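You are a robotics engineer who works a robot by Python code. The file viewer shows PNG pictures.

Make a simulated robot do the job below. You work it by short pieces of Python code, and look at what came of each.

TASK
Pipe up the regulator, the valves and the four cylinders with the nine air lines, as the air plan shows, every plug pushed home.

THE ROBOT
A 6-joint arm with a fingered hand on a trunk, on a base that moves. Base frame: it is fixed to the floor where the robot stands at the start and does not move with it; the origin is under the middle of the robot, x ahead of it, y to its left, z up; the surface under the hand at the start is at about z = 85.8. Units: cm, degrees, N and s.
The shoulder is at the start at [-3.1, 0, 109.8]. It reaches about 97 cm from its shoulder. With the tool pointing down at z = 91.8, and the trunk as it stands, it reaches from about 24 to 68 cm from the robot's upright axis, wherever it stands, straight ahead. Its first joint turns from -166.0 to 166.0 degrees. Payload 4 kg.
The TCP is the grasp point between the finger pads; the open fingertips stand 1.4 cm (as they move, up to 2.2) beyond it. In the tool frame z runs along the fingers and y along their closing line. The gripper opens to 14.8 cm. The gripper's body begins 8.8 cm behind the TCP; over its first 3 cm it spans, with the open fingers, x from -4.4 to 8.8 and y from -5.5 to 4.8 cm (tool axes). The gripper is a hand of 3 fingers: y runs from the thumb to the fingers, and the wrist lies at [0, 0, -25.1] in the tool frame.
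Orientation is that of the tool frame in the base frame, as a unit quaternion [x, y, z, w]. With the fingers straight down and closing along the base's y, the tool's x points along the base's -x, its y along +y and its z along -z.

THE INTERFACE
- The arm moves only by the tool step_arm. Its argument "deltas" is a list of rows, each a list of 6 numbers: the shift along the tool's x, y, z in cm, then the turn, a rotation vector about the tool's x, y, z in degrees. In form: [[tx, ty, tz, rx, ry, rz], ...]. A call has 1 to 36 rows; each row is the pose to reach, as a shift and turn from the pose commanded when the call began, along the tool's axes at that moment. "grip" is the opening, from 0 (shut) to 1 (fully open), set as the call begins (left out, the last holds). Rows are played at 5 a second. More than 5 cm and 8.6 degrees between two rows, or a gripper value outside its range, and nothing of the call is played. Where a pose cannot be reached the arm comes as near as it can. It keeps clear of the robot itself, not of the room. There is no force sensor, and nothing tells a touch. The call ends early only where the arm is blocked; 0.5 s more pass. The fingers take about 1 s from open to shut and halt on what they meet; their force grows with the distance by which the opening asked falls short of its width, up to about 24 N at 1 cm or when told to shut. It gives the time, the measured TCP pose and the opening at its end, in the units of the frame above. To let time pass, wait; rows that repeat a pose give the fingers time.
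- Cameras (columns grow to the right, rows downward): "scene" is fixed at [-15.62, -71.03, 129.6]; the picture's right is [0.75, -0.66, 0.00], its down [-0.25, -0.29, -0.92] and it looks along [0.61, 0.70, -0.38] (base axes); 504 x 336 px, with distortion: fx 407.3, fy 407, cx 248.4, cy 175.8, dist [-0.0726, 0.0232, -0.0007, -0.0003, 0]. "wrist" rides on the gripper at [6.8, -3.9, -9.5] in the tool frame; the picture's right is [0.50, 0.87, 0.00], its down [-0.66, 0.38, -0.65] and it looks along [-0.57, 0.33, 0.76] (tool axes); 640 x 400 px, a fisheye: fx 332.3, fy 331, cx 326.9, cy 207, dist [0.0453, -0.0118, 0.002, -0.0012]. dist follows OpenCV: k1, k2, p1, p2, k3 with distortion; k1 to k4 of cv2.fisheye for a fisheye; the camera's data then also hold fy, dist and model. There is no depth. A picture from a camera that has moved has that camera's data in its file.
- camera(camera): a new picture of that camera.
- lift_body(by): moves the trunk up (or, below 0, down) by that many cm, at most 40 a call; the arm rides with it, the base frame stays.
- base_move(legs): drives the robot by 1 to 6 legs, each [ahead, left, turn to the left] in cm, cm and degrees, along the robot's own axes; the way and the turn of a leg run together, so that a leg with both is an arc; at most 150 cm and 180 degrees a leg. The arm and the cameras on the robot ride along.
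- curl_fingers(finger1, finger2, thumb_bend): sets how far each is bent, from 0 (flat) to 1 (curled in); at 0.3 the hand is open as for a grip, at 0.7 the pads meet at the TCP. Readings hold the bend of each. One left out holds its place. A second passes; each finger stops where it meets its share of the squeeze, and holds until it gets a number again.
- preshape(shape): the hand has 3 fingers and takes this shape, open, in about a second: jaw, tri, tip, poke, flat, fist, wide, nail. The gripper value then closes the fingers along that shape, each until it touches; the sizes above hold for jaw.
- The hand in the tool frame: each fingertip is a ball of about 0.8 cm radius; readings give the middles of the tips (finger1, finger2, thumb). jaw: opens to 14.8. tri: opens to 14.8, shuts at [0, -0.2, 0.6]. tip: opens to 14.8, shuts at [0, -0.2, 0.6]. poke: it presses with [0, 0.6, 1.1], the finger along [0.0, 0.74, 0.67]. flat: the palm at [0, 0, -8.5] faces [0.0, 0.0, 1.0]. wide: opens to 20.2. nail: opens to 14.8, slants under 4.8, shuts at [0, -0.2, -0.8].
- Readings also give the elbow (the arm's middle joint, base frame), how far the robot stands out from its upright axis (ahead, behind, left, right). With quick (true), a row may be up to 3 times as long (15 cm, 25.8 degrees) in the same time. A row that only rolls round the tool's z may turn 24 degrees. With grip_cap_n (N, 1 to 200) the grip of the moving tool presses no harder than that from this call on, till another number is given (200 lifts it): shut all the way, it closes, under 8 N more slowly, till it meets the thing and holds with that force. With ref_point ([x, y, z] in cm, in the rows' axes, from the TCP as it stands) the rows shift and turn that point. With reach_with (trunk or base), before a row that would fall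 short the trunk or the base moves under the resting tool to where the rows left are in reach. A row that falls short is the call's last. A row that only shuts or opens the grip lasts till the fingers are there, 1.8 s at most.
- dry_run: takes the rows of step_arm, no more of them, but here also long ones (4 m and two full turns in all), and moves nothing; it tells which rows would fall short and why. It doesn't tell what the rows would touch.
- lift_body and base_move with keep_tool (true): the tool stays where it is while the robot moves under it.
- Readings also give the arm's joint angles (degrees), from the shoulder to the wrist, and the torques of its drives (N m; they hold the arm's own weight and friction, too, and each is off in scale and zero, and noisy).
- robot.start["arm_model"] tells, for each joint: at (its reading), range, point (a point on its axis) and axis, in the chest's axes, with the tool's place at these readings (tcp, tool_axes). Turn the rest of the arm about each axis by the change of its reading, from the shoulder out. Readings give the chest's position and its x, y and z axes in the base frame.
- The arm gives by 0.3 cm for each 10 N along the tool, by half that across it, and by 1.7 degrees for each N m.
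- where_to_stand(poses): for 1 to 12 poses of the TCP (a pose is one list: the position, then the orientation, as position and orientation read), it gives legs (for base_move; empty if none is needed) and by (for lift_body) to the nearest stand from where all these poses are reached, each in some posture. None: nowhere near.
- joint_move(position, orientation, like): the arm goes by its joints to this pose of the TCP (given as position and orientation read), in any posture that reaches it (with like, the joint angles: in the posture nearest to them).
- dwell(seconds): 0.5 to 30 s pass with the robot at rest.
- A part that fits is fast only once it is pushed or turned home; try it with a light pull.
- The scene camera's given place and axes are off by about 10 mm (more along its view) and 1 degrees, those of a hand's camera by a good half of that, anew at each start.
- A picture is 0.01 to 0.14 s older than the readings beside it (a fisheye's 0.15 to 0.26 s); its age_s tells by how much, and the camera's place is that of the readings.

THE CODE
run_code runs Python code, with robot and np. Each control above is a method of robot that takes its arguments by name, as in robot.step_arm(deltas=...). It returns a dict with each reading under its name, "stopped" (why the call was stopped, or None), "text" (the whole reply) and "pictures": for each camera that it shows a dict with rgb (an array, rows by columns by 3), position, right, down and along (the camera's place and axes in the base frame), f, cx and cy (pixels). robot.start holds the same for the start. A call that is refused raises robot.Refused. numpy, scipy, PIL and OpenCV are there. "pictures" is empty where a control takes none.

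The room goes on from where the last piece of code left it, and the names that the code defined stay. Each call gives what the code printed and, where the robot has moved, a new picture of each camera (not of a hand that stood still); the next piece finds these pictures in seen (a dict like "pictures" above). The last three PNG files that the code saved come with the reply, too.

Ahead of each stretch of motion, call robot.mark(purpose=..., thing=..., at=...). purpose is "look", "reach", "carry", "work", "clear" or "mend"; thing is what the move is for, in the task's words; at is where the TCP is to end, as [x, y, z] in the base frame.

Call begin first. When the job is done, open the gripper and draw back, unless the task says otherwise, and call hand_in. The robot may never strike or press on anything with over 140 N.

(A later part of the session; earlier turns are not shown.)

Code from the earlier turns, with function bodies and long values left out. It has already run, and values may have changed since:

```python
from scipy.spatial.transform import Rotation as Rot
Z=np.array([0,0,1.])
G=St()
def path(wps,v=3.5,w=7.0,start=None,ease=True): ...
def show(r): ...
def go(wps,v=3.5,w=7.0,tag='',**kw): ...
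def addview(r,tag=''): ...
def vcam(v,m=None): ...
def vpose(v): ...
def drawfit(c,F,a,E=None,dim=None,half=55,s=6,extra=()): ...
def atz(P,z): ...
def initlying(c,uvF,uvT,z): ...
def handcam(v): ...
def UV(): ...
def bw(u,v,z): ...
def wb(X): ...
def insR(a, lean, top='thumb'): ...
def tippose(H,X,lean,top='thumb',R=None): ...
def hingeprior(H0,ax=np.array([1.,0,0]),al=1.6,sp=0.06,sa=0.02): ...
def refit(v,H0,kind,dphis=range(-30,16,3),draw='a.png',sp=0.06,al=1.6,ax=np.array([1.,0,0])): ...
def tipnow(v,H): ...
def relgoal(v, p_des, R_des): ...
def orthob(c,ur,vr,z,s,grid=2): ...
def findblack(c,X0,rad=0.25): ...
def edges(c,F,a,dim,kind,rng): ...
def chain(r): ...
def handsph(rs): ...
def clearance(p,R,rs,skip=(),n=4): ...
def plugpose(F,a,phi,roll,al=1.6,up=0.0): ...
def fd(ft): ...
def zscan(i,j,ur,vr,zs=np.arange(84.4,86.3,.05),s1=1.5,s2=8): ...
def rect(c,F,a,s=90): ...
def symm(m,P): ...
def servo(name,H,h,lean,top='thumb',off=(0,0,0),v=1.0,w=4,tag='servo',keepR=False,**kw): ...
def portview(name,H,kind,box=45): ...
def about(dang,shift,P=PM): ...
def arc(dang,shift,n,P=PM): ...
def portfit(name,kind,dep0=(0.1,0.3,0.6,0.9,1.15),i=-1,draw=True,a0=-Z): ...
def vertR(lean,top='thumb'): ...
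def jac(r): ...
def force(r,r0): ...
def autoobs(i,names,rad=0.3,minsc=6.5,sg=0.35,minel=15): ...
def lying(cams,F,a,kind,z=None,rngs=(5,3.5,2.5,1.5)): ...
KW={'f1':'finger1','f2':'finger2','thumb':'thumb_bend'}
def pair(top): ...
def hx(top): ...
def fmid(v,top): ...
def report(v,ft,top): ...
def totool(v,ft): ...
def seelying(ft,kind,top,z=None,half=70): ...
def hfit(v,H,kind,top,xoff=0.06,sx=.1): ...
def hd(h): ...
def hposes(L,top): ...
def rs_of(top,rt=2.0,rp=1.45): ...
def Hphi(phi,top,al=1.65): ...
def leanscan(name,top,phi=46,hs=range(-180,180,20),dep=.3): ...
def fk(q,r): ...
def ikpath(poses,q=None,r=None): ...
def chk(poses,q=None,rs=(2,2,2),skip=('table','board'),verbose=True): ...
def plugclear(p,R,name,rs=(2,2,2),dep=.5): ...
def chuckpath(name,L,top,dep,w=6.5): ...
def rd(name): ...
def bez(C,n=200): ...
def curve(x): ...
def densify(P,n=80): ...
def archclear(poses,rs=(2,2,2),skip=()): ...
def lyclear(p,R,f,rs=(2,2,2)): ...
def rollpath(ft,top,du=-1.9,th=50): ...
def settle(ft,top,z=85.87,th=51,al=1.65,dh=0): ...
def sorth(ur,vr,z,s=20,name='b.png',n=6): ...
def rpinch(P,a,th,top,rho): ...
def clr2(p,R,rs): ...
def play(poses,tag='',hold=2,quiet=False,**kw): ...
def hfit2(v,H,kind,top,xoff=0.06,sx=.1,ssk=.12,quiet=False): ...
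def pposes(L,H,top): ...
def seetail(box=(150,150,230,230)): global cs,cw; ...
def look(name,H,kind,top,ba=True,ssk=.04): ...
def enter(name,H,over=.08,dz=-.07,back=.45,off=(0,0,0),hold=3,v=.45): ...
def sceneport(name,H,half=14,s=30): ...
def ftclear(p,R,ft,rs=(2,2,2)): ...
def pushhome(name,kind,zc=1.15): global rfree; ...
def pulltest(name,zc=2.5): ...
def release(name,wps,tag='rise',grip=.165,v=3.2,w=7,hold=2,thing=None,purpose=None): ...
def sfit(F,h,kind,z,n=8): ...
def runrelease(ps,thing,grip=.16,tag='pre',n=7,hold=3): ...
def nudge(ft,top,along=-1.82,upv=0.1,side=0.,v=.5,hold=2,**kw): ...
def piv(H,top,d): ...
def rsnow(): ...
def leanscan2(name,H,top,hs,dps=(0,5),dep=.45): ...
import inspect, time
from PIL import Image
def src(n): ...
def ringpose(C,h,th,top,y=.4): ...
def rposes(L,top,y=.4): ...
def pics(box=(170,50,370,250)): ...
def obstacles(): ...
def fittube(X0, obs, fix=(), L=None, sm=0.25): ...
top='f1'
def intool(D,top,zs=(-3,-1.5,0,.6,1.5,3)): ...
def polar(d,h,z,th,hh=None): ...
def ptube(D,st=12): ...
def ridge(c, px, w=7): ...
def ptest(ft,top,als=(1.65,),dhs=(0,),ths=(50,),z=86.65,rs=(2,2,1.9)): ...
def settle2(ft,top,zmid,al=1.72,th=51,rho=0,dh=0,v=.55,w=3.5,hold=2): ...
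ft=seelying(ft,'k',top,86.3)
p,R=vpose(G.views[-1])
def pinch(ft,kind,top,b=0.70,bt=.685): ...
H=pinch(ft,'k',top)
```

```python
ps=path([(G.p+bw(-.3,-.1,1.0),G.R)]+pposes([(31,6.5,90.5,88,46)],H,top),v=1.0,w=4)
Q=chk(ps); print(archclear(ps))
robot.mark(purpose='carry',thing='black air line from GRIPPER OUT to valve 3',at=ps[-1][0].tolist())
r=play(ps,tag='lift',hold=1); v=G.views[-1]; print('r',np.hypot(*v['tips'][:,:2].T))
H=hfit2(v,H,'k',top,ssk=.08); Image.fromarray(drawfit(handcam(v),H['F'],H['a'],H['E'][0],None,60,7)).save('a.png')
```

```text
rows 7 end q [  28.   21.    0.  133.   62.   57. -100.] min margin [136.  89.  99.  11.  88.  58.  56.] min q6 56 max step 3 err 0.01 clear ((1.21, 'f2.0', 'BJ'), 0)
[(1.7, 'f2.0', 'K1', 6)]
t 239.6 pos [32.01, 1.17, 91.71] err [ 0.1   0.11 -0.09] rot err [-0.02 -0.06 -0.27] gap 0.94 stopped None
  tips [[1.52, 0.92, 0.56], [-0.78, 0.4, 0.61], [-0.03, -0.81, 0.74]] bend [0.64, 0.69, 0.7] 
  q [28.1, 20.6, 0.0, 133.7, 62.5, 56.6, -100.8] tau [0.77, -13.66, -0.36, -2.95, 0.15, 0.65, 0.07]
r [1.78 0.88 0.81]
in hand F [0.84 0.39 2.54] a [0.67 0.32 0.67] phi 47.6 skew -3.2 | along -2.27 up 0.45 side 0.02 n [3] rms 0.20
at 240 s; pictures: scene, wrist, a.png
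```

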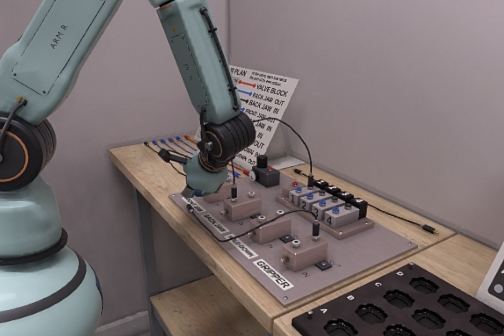

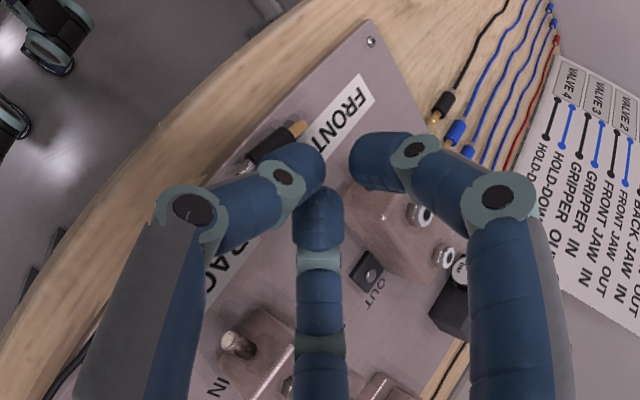

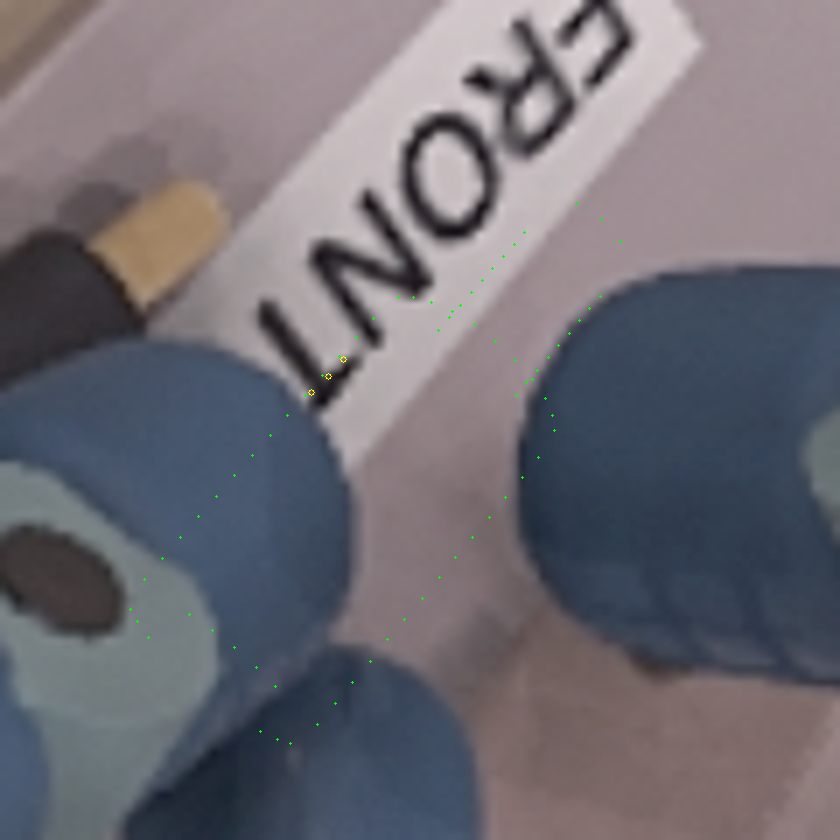

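```python
c=vcam(G.views[-1]); Fq,a=initlying(c,np.array([288,135]),np.array([302,124]),86.35)
ft=seelying(dict(F=Fq,a=a),'k',top,86.35); ptest(ft,top)
for i,tp in [(11,'thumb'),(27,'thumb'),(50,'f1'),(66,'thumb'),(73,'f1'),(82,'thumb'),(96,'f1')]:
    for j in (i,i+1,i+2):
        v=G.views[j]; H0=Hphi(39,tp); h=hfit2(v,H0,'k',tp,ssk=.1,quiet=True)
        print(j,v['tag'],tp,np.round(np.hypot(*v['tips'][:,:2].T),2),v['tips'][:,2],report(v,h,tp),'zerr %.2f'%(v['p'][2]-v['cp'][2]))
```

```text
lying [31.13  9.17 86.35] heading 81.2 phi 43.9 skew 6.6 | along -2.53 up 4.56 side -0.64 n [39] rms 0.39
1.65 0 50 [30.88  7.54 86.36] [(0.67, 'f2.0', 'BJrod'), (0.97, 'f2.0', 'BJ'), (2.46, 'f2.0', 'c_BJin')] [  28.   29.    0.  138.   77.   55. -114.    0.]
11 pinch thumb [1.37 1.46 2.03] [0.82 0.81 0.59] phi 37.9 skew -1.1 | along -1.50 up 0.25 side 0.09 n [38] rms 0.53 zerr -0.03
12 lift2 thumb [1.43 1.52 2.03] [0.84 0.83 0.59] phi 44.2 skew -1.4 | along -1.55 up 0.21 side 0.11 n [46] rms 0.48 zerr 0.02
13 preins thumb [1.43 1.52 2.03] [0.84 0.83 0.59] phi 49.5 skew -1.7 | along -1.57 up 0.23 side 0.10 n [42] rms 0.41 zerr -0.03
27 pinch thumb [1.4  1.58 1.91] [0.74 0.76 0.58] phi 40.1 skew -3.9 | along -1.84 up 0.26 side -0.01 n [41] rms 1.06 zerr 0.13
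28 preins thumb [1.54 1.48 1.91] [0.66 0.94 0.58] phi 46.0 skew -0.7 | along -1.74 up 0.04 side 0.14 n [44] rms 0.41 zerr -0.00
29 servo thumb [1.54 1.48 1.91] [0.66 0.94 0.58] phi 45.8 skew -1.3 | along -1.74 up 0.05 side 0.15 n [44] rms 0.52 zerr 0.04
50 pinch f1 [1.95 1.43 1.27] [0.54 1.04 0.72] phi 33.7 skew 0.5 | along -1.73 up 0.24 side -0.05 n [35] rms 0.35 zerr 0.03
51 carry f1 [1.95 1.21 1.36] [0.54 1.   0.91] phi 33.3 skew -0.9 | along -1.66 up 0.27 side -0.05 n [30] rms 0.47 zerr -0.05
52 hover v1k f1 [1.95 1.21 1.36] [0.54 1.   0.91] phi 33.6 skew -1.3 | along -1.64 up 0.26 side -0.06 n [31] rms 0.34 zerr -0.06
66 pinch thumb [1.39 1.33 1.95] [0.76 0.65 0.61] phi 36.1 skew 0.2 | along -1.60 up 0.30 side 0.01 n [40] rms 0.58 zerr -0.01
67 carry thumb [1.55 1.33 1.95] [0.8  0.65 0.61] phi 42.1 skew 2.8 | along -1.55 up 0.19 side 0.01 n [47] rms 0.46 zerr -0.11
68 carry thumb [1.15 1.14 1.95] [0.7  0.62 0.61] phi 38.9 skew 0.0 | along -1.67 up 0.49 side 0.02 n [1] rms 0.00 zerr 0.10
73 pinch f1 [0.55 2.03 1.95] [0.53 0.99 0.61] phi 40.2 skew 1.6 | along -1.20 up -0.28 side -0.01 n [7] rms 0.90 zerr -0.12
74 lift f1 [0.3  2.09 1.95] [0.4  0.89 0.61] phi 52.0 skew -1.9 | along -1.23 up -0.12 side -0.06 n [7] rms 0.79 zerr -0.02
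75 high f1 [0.25 2.09 1.95] [0.29 0.89 0.61] phi 53.4 skew -1.1 | along -1.64 up -0.08 side -0.05 n [8] rms 0.64 zerr 0.03
82 pinch thumb [1.41 1.41 1.91] [0.73 0.7  0.66] phi 35.3 skew -9.2 | along -1.87 up 0.21 side 0.05 n [36] rms 0.54 zerr -0.02
83 carry thumb [1.47 1.49 1.91] [0.67 0.86 0.66] phi 37.3 skew -7.9 | along -1.82 up 0.26 side 0.10 n [36] rms 0.99 zerr 0.02
84 hover GRout thumb [1.38 1.49 1.91] [0.7  0.86 0.66] phi 48.7 skew -5.4 | along -1.82 up 0.28 side 0.10 n [40] rms 0.44 zerr -0.13
96 pinch f1 [1.97 1.84 0.32] [0.58 1.02 0.47] phi 31.8 skew -2.0 | along -1.73 up 0.29 side -0.19 n [29] rms 0.43 zerr 0.12
97 open f1 [1.97 2.34 1.98] [0.58 0.66 0.56] phi 23.1 skew -0.8 | along -2.05 up -0.11 side 0.21 n [29] rms 1.03 zerr 0.14
98 settle f1 [1.91 1.93 1.93] [0.58 0.59 0.61] phi 37.1 skew -6.0 | along -2.01 up 0.28 side 0.26 n [56] rms 0.86 zerr 0.03
at 240 s; pictures: a.png
```

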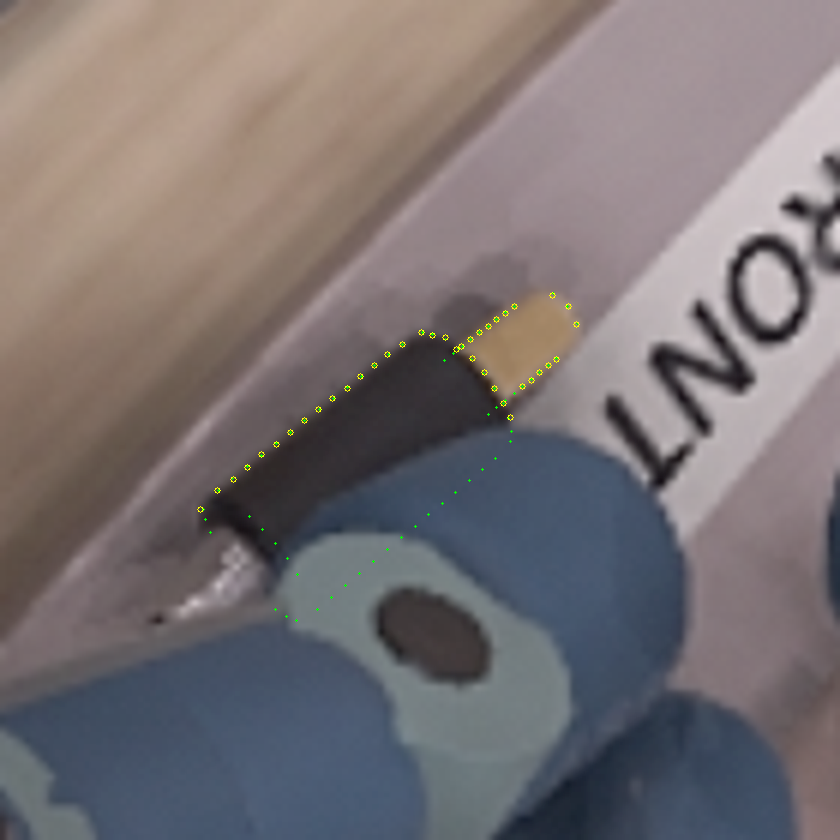

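```python
a=Rot.from_euler('z',-2,degrees=True).apply(ft['a'])
ps=path([rpinch(atz(ft['F']-ft['a']*1.75,87.9),a,50,top,-1.5),rpinch(atz(ft['F']-ft['a']*1.7,86.95),a,51,top,-1.5)],v=1.0,w=4)
Q=chk(ps); print(archclear(ps))
robot.mark(purpose='mend',thing='free plug of the black air line of GRIPPER OUT',at=ps[-1][0].tolist())
r=play(ps,tag='pre',hold=2,grip=.145)
ft=seelying(ft,'k',top,86.33)
def tipsw(): 
    p,R=vpose(G.views[-1]); print('tips',[np.round(wb(p+R.apply(t)),2).tolist() for t in G.views[-1]['tips']])
tipsw()
```

```text
rows 6 end q [  29.   28.    0.  139.   80.   56. -117.] min margin [135.  90.  99.   7.  84.  59.  55.] min q6 55 max step 4 err 0.02 clear ((0.86, 'f2.0', 'BJrod'), 5)
[(2.0, 'f2.0', 'K1', 0)]
t 241.3 pos [31.89, 2.43, 88.07] err [0.21 0.12 0.12] rot err [-0.21 -0.03 -0.12] gap 2.11 stopped None
  tips [[1.52, 0.92, 0.56], [-1.65, 0.91, 0.53], [0.04, -1.89, 0.58]] bend [0.64, 0.64, 0.65] 
  q [29.1, 28.1, 0.0, 139.2, 80.0, 55.8, -116.7] tau [0.85, -15.4, -0.03, -1.01, -0.01, 0.64, 0.09]
lying [31.06  9.24 86.34] heading 80.8 phi 38.8 skew -1.8 | along -1.76 up 0.55 side -0.18 n [45] rms 0.61
tips [[31.27, 9.17, 89.02], [32.54, 7.13, 86.95], [29.35, 7.83, 86.88]]
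at 241 s; pictures: scene, wrist, a.png
```

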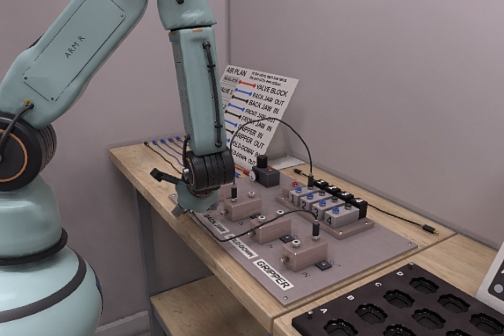

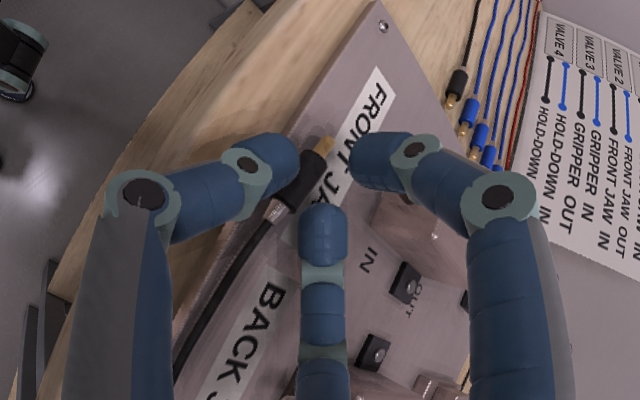

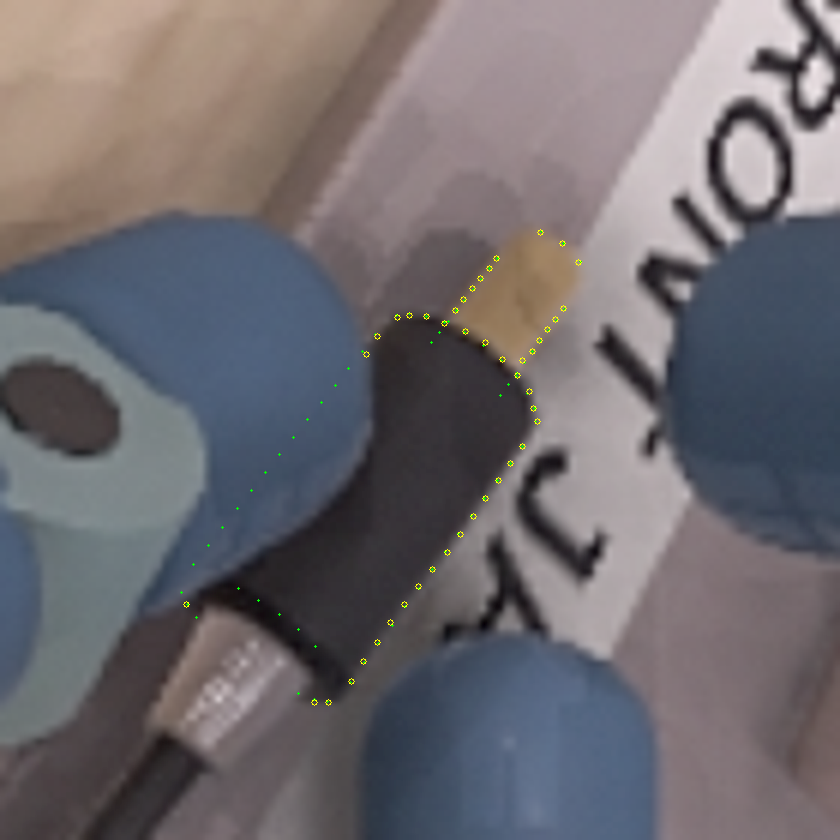

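```python
r=go([(G.p-Z*.37,G.R)],v=.3,tag='settle',hold=1); ft=seelying(ft,'k',top,86.33); tipsw(); print('force',force(G.r,G.views[-2]['r']))
```

```text
t 242.0 pos [31.72, 2.28, 87.58] err [ 0.04 -0.03  0.  ] rot err [-0.14  0.05 -0.08] gap 2.12 stopped None
  tips [[1.52, 0.92, 0.56], [-1.5, 1.0, 0.61], [0.04, -1.89, 0.58]] bend [0.64, 0.65, 0.65] 
  q [29.2, 28.8, 0.0, 139.1, 80.2, 55.7, -117.4] tau [1.19, -14.64, -0.06, -0.78, 0.08, 0.45, 0.05]
lying [30.95  9.14 86.26] heading 80.4 phi 38.3 skew -1.3 | along -1.69 up 0.23 side -0.22 n [45] rms 0.68
tips [[31.19, 9.05, 88.59], [32.5, 7.18, 86.6], [29.27, 7.7, 86.45]]
force [-0.29 -0.16  1.24]
at 242 s; pictures: scene, wrist, a.png
```

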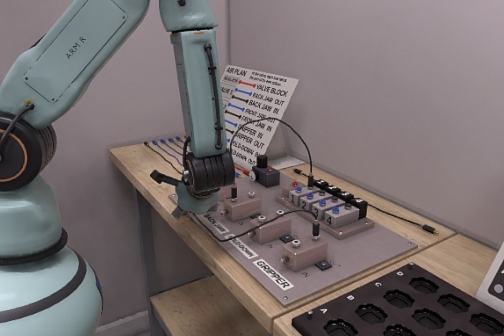

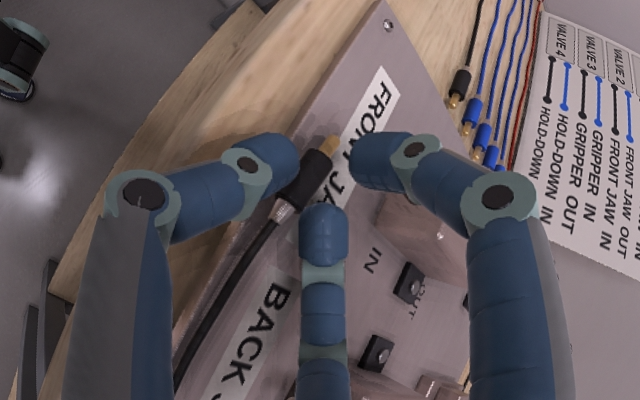

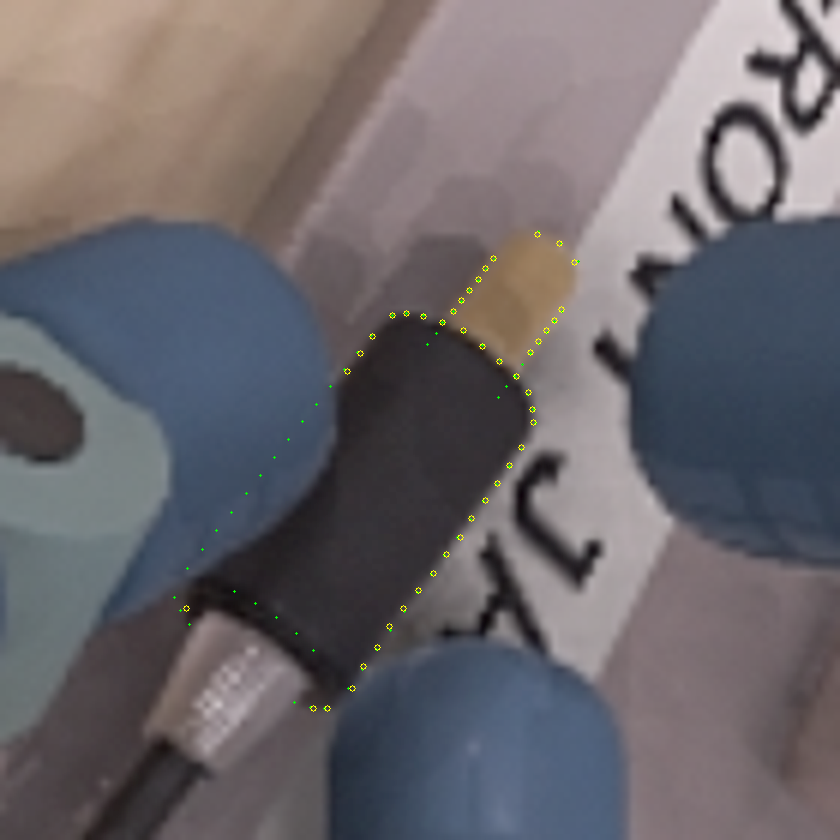

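```python
H=pinch(ft,'k',top,.70,.69); tipsw(); print('force',force(G.r,G.views[-3]['r']))
```

```text
t 243.3 pos [31.09, 2.4, 87.57] err [-0.59  0.09 -0.01] rot err [-0.29  0.6   0.31] gap 1.08 stopped None
  tips [[1.52, 0.92, 0.56], [-1.07, 1.05, 0.75], [0.0, -1.0, 0.52]] bend [0.64, 0.65, 0.69] 
  q [29.2, 28.9, 0.0, 139.4, 79.7, 55.5, -117.3] tau [1.79, -19.05, -0.21, -7.97, 3.03, 1.62, 0.01]
r [1.78 1.5  1.  ]
in hand F [0.37 0.49 1.6 ] a [0.45 0.24 0.86] phi 30.4 skew -1.2 | along -1.35 up -0.39 side -0.02 n [26] rms 0.72
tips [[31.01, 9.04, 88.6], [32.2, 7.56, 86.82], [29.88, 7.75, 86.84]]
force [-14.98  -1.07  -3.08]
at 244 s; pictures: scene, wrist, a.png
```

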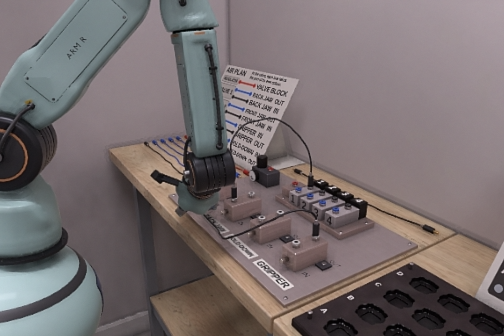

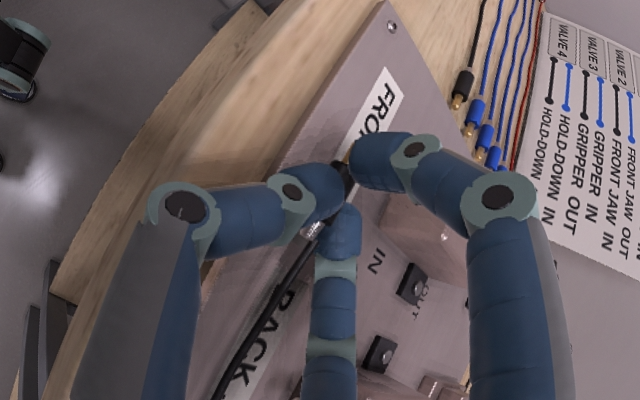

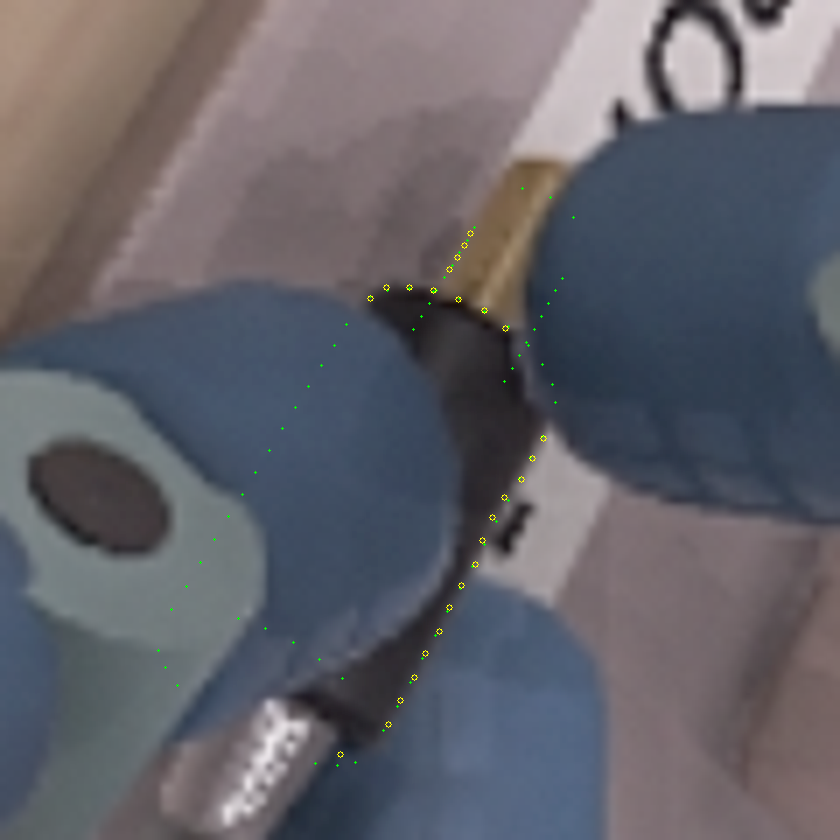

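```python
r=robot.camera(camera='wrist'); print(r['text'][:900])
```

```text
taken
at 246 s; pictures: none, as the robot has not moved
```

```python
r=robot.dwell(seconds=.5); G.r=r; show(r); v=addview(r,'pinch'); print('r',np.hypot(*v['tips'][:,:2].T)); tipsw(); print('force',force(G.r,G.views[-4]['r']))
H=hfit2(v,H,'k',top,ssk=.1); Image.fromarray(drawfit(handcam(v),H['F'],H['a'],H['E'][0],None,60,7)).save('a.png')
T,a=tipnow(v,H); print(wb(T),wb(a))
```

```text
t 246.2 pos [31.77, 2.19, 87.62] err [ 0.09 -0.12  0.04] rot err [-0.25  0.05  0.09] gap 1.13 stopped None
  tips [[1.52, 0.92, 0.56], [-1.09, 1.0, 0.79], [-0.04, -1.04, 0.42]] bend [0.64, 0.65, 0.67] 
  q [29.2, 28.8, 0.0, 139.0, 80.2, 55.7, -117.4] tau [1.08, -14.42, -0.18, -0.7, -0.14, 0.22, 0.04]
r [1.78 1.48 1.04]
tips [[31.2, 9.02, 88.61], [32.37, 7.55, 86.79], [30.05, 7.63, 86.87]]
force [0.59 0.3  1.95]
in hand F [-0.07  0.26  1.65] a [0.42 0.25 0.87] phi 29.3 skew 0.4 | along -1.19 up 0.01 side -0.01 n [8] rms 0.46
[31.67  9.89 86.4 ] [ 0.2   0.97 -0.17]
at 247 s; pictures: scene, wrist, a.png
```

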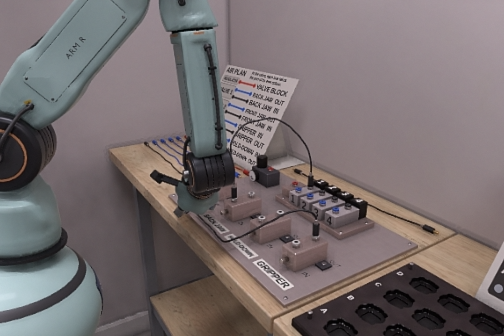

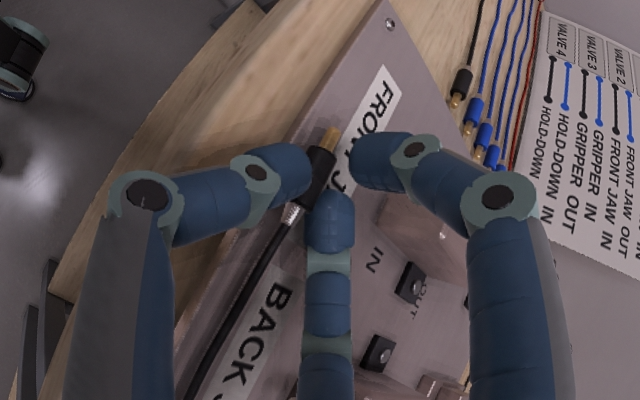

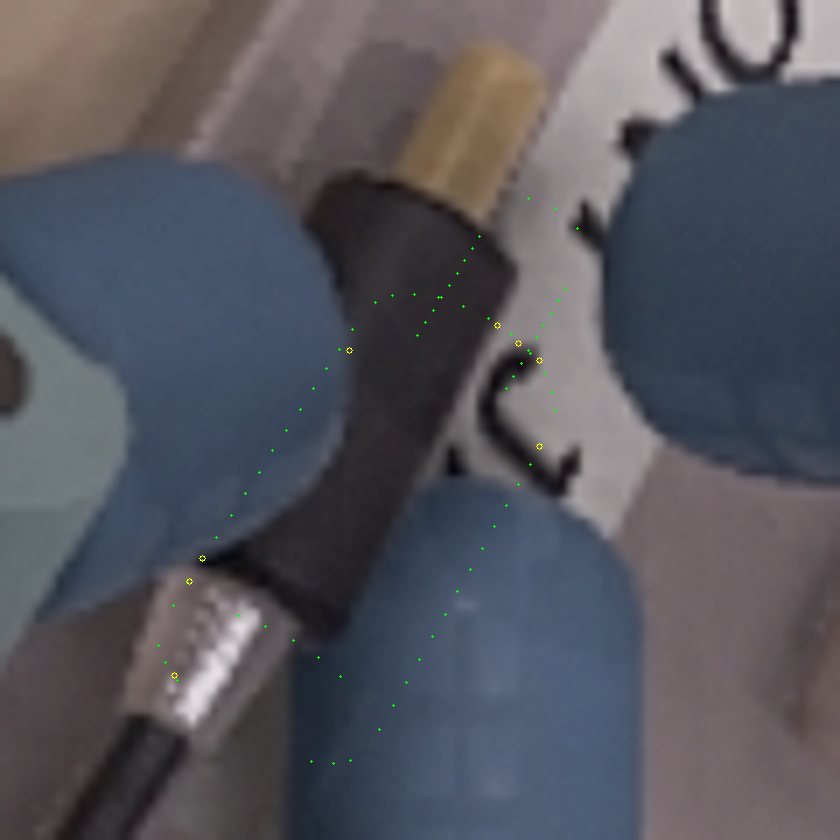

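```python
ims=[]
for k in range(4):
    time.sleep(.2); ims.append(robot.camera(camera='wrist')['pictures']['wrist']['rgb'][110:290,100:400])
Image.fromarray(np.vstack([np.hstack(ims[:2]),np.hstack(ims[2:])])).resize((1500,900),Image.BICUBIC).save('b.png')
v=G.views[-1]; H0=Hphi(36,top,1.7); H0['al']=1.7
H=hfit2(v,H0,'k',top,ssk=.1,sx=.3); Image.fromarray(drawfit(handcam(v),H['F'],H['a'],H['E'][0],None,60,7)).save('a.png'); T,a=tipnow(v,H); print(wb(T),wb(a))
```

```text
in hand F [0.7  0.51 1.19] a [0.83 0.48 0.29] phi 73.0 skew 0.2 | along -1.47 up 0.16 side -0.17 n [8] rms 0.28
[31.45  9.89 88.18] [0.15 0.82 0.56]
at 247 s; pictures: b.png, a.png
```

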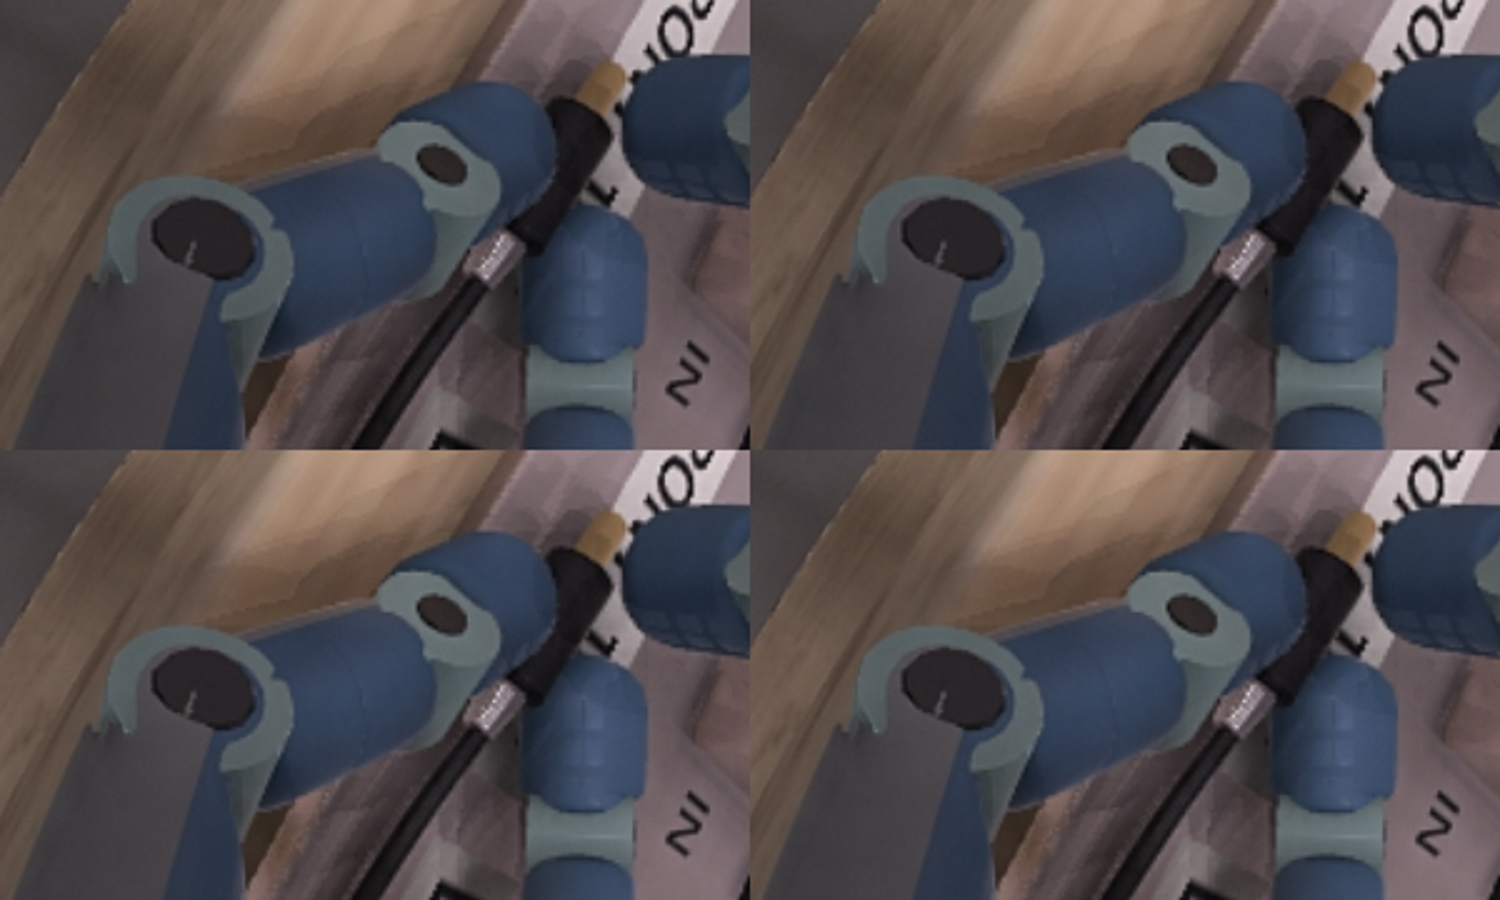

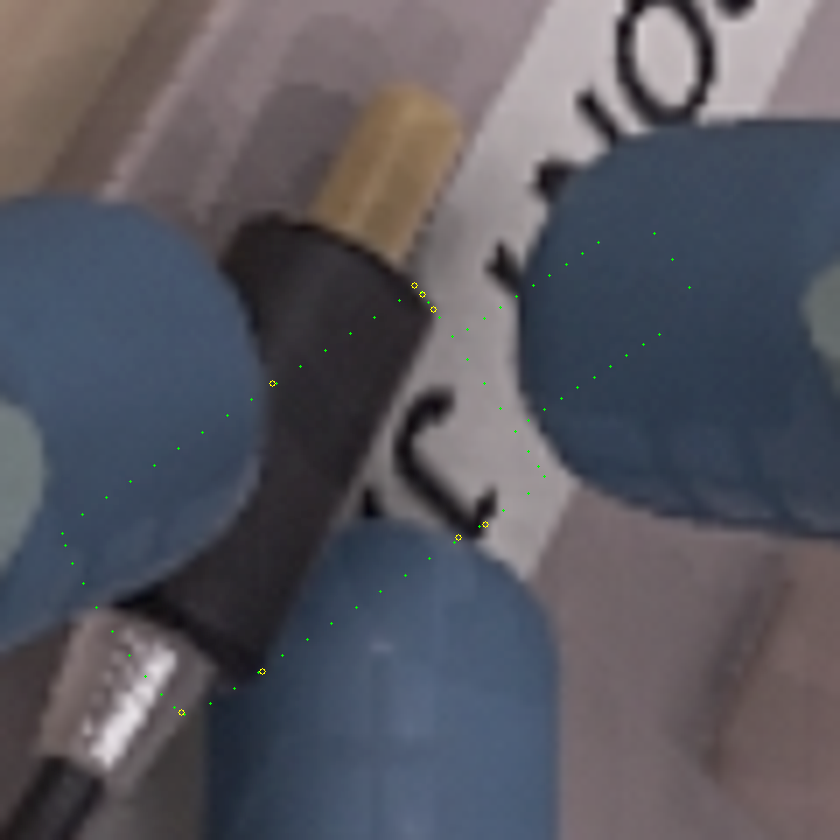

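```python
r=robot.dwell(seconds=.5); G.r=r; show(r)
ims=[]
for k in range(6):
    ims.append(robot.camera(camera='wrist')['pictures']['wrist']['rgb'][110:290,100:400]); time.sleep(.07)
Image.fromarray(np.vstack([np.hstack(ims[:3]),np.hstack(ims[3:])])).resize((1800,720),Image.BICUBIC).save('b.png')
```

```text
t 247.4 pos [31.64, 2.17, 87.66] err [-0.04 -0.14  0.08] rot err [-0.25  0.05  0.09] gap 0.84 stopped None
  tips [[1.52, 0.92, 0.56], [-1.19, 1.18, 0.85], [-0.04, -0.72, 0.72]] bend [0.64, 0.64, 0.7] 
  q [29.3, 28.8, 0.0, 139.1, 80.1, 55.8, -117.3] tau [1.07, -13.83, -0.38, -1.27, 0.16, 0.12, 0.03]
at 247 s; pictures: scene, wrist, b.png
```

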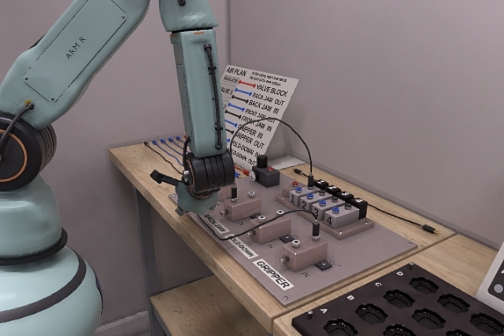

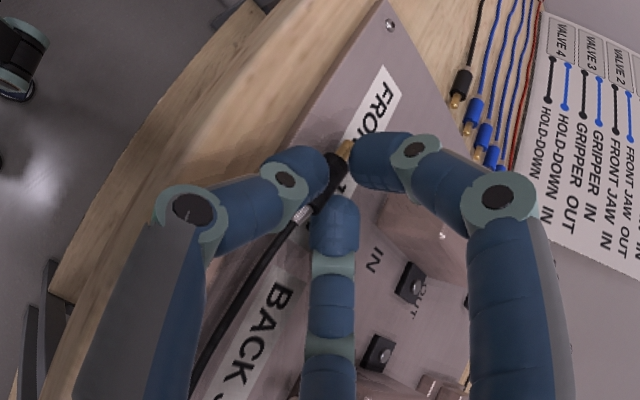

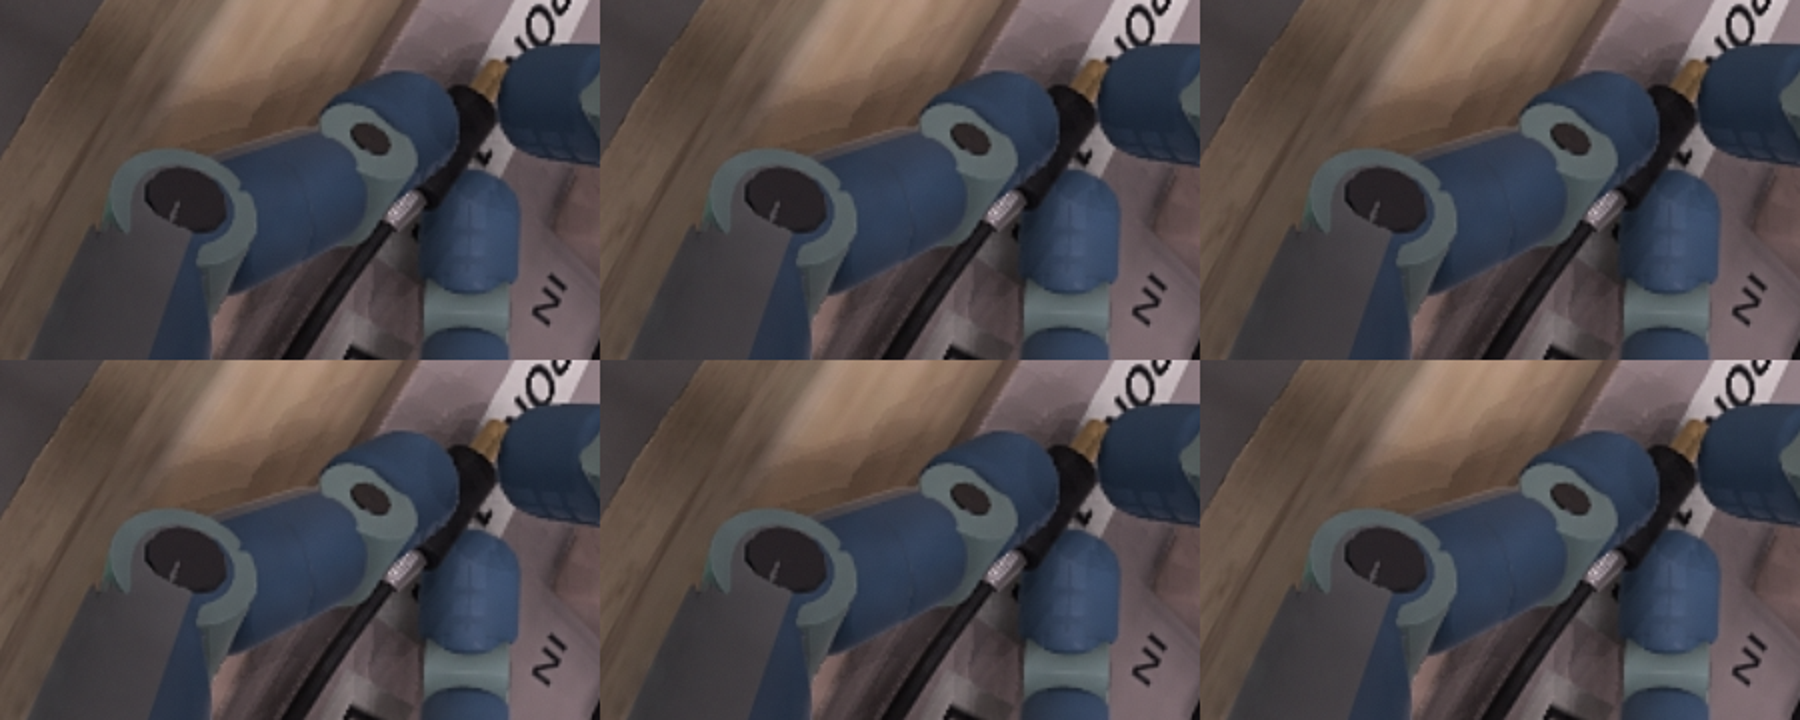

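```python
r=robot.curl_fingers(thumb_bend=.668); G.r=r; show(r); v=addview(r,'pinch'); print('r',np.hypot(*v['tips'][:,:2].T)); a1=v['w']['rgb'][110:290,100:400]
r=robot.dwell(seconds=.5); G.r=r; show(r); v=addview(r,'pinch'); print('r',np.hypot(*v['tips'][:,:2].T))
Image.fromarray(np.hstack([a1,v['w']['rgb'][110:290,100:400]])).resize((1800,540),Image.BICUBIC).save('b.png')
H=hfit2(v,H0,'k',top,ssk=.1,sx=.3); Image.fromarray(drawfit(handcam(v),H['F'],H['a'],H['E'][0],None,60,7)).save('a.png'); T,a=tipnow(v,H); print(wb(T),wb(a))
```

```text
t 248.6 pos [31.7, 2.27, 87.58] err [ 0.02 -0.04  0.  ] rot err [-0.27  0.1   0.01] gap 0.98 stopped None
  tips [[1.52, 0.92, 0.56], [-1.21, 1.4, 0.87], [0.05, -0.79, 0.78]] bend [0.64, 0.64, 0.7] 
  q [29.2, 28.9, 0.0, 139.0, 80.1, 55.7, -117.3] tau [0.74, -14.29, -0.17, -1.06, 0.2, 0.46, 0.01]
r [1.78 1.85 0.79]
t 249.2 pos [31.73, 2.27, 87.63] err [ 0.05 -0.04  0.05] rot err [-0.15  0.19 -0.01] gap 1.49 stopped None
  tips [[1.52, 0.92, 0.56], [-1.24, 1.34, 0.89], [0.03, -1.45, 0.38]] bend [0.64, 0.64, 0.65] 
  q [29.2, 28.8, 0.0, 139.0, 80.2, 55.8, -117.3] tau [1.2, -14.21, 0.02, -1.17, -0.19, 0.12, 0.05]
r [1.78 1.83 1.45]
in hand F [0.22 0.46 2.6 ] a [0.54 0.27 0.8 ] phi 37.0 skew -2.3 | along -2.15 up 0.40 side 0.12 n [41] rms 0.50
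[31.82 10.91 86.24] [ 0.15  0.99 -0.04]
at 249 s; pictures: scene, wrist, b.png, a.png
```

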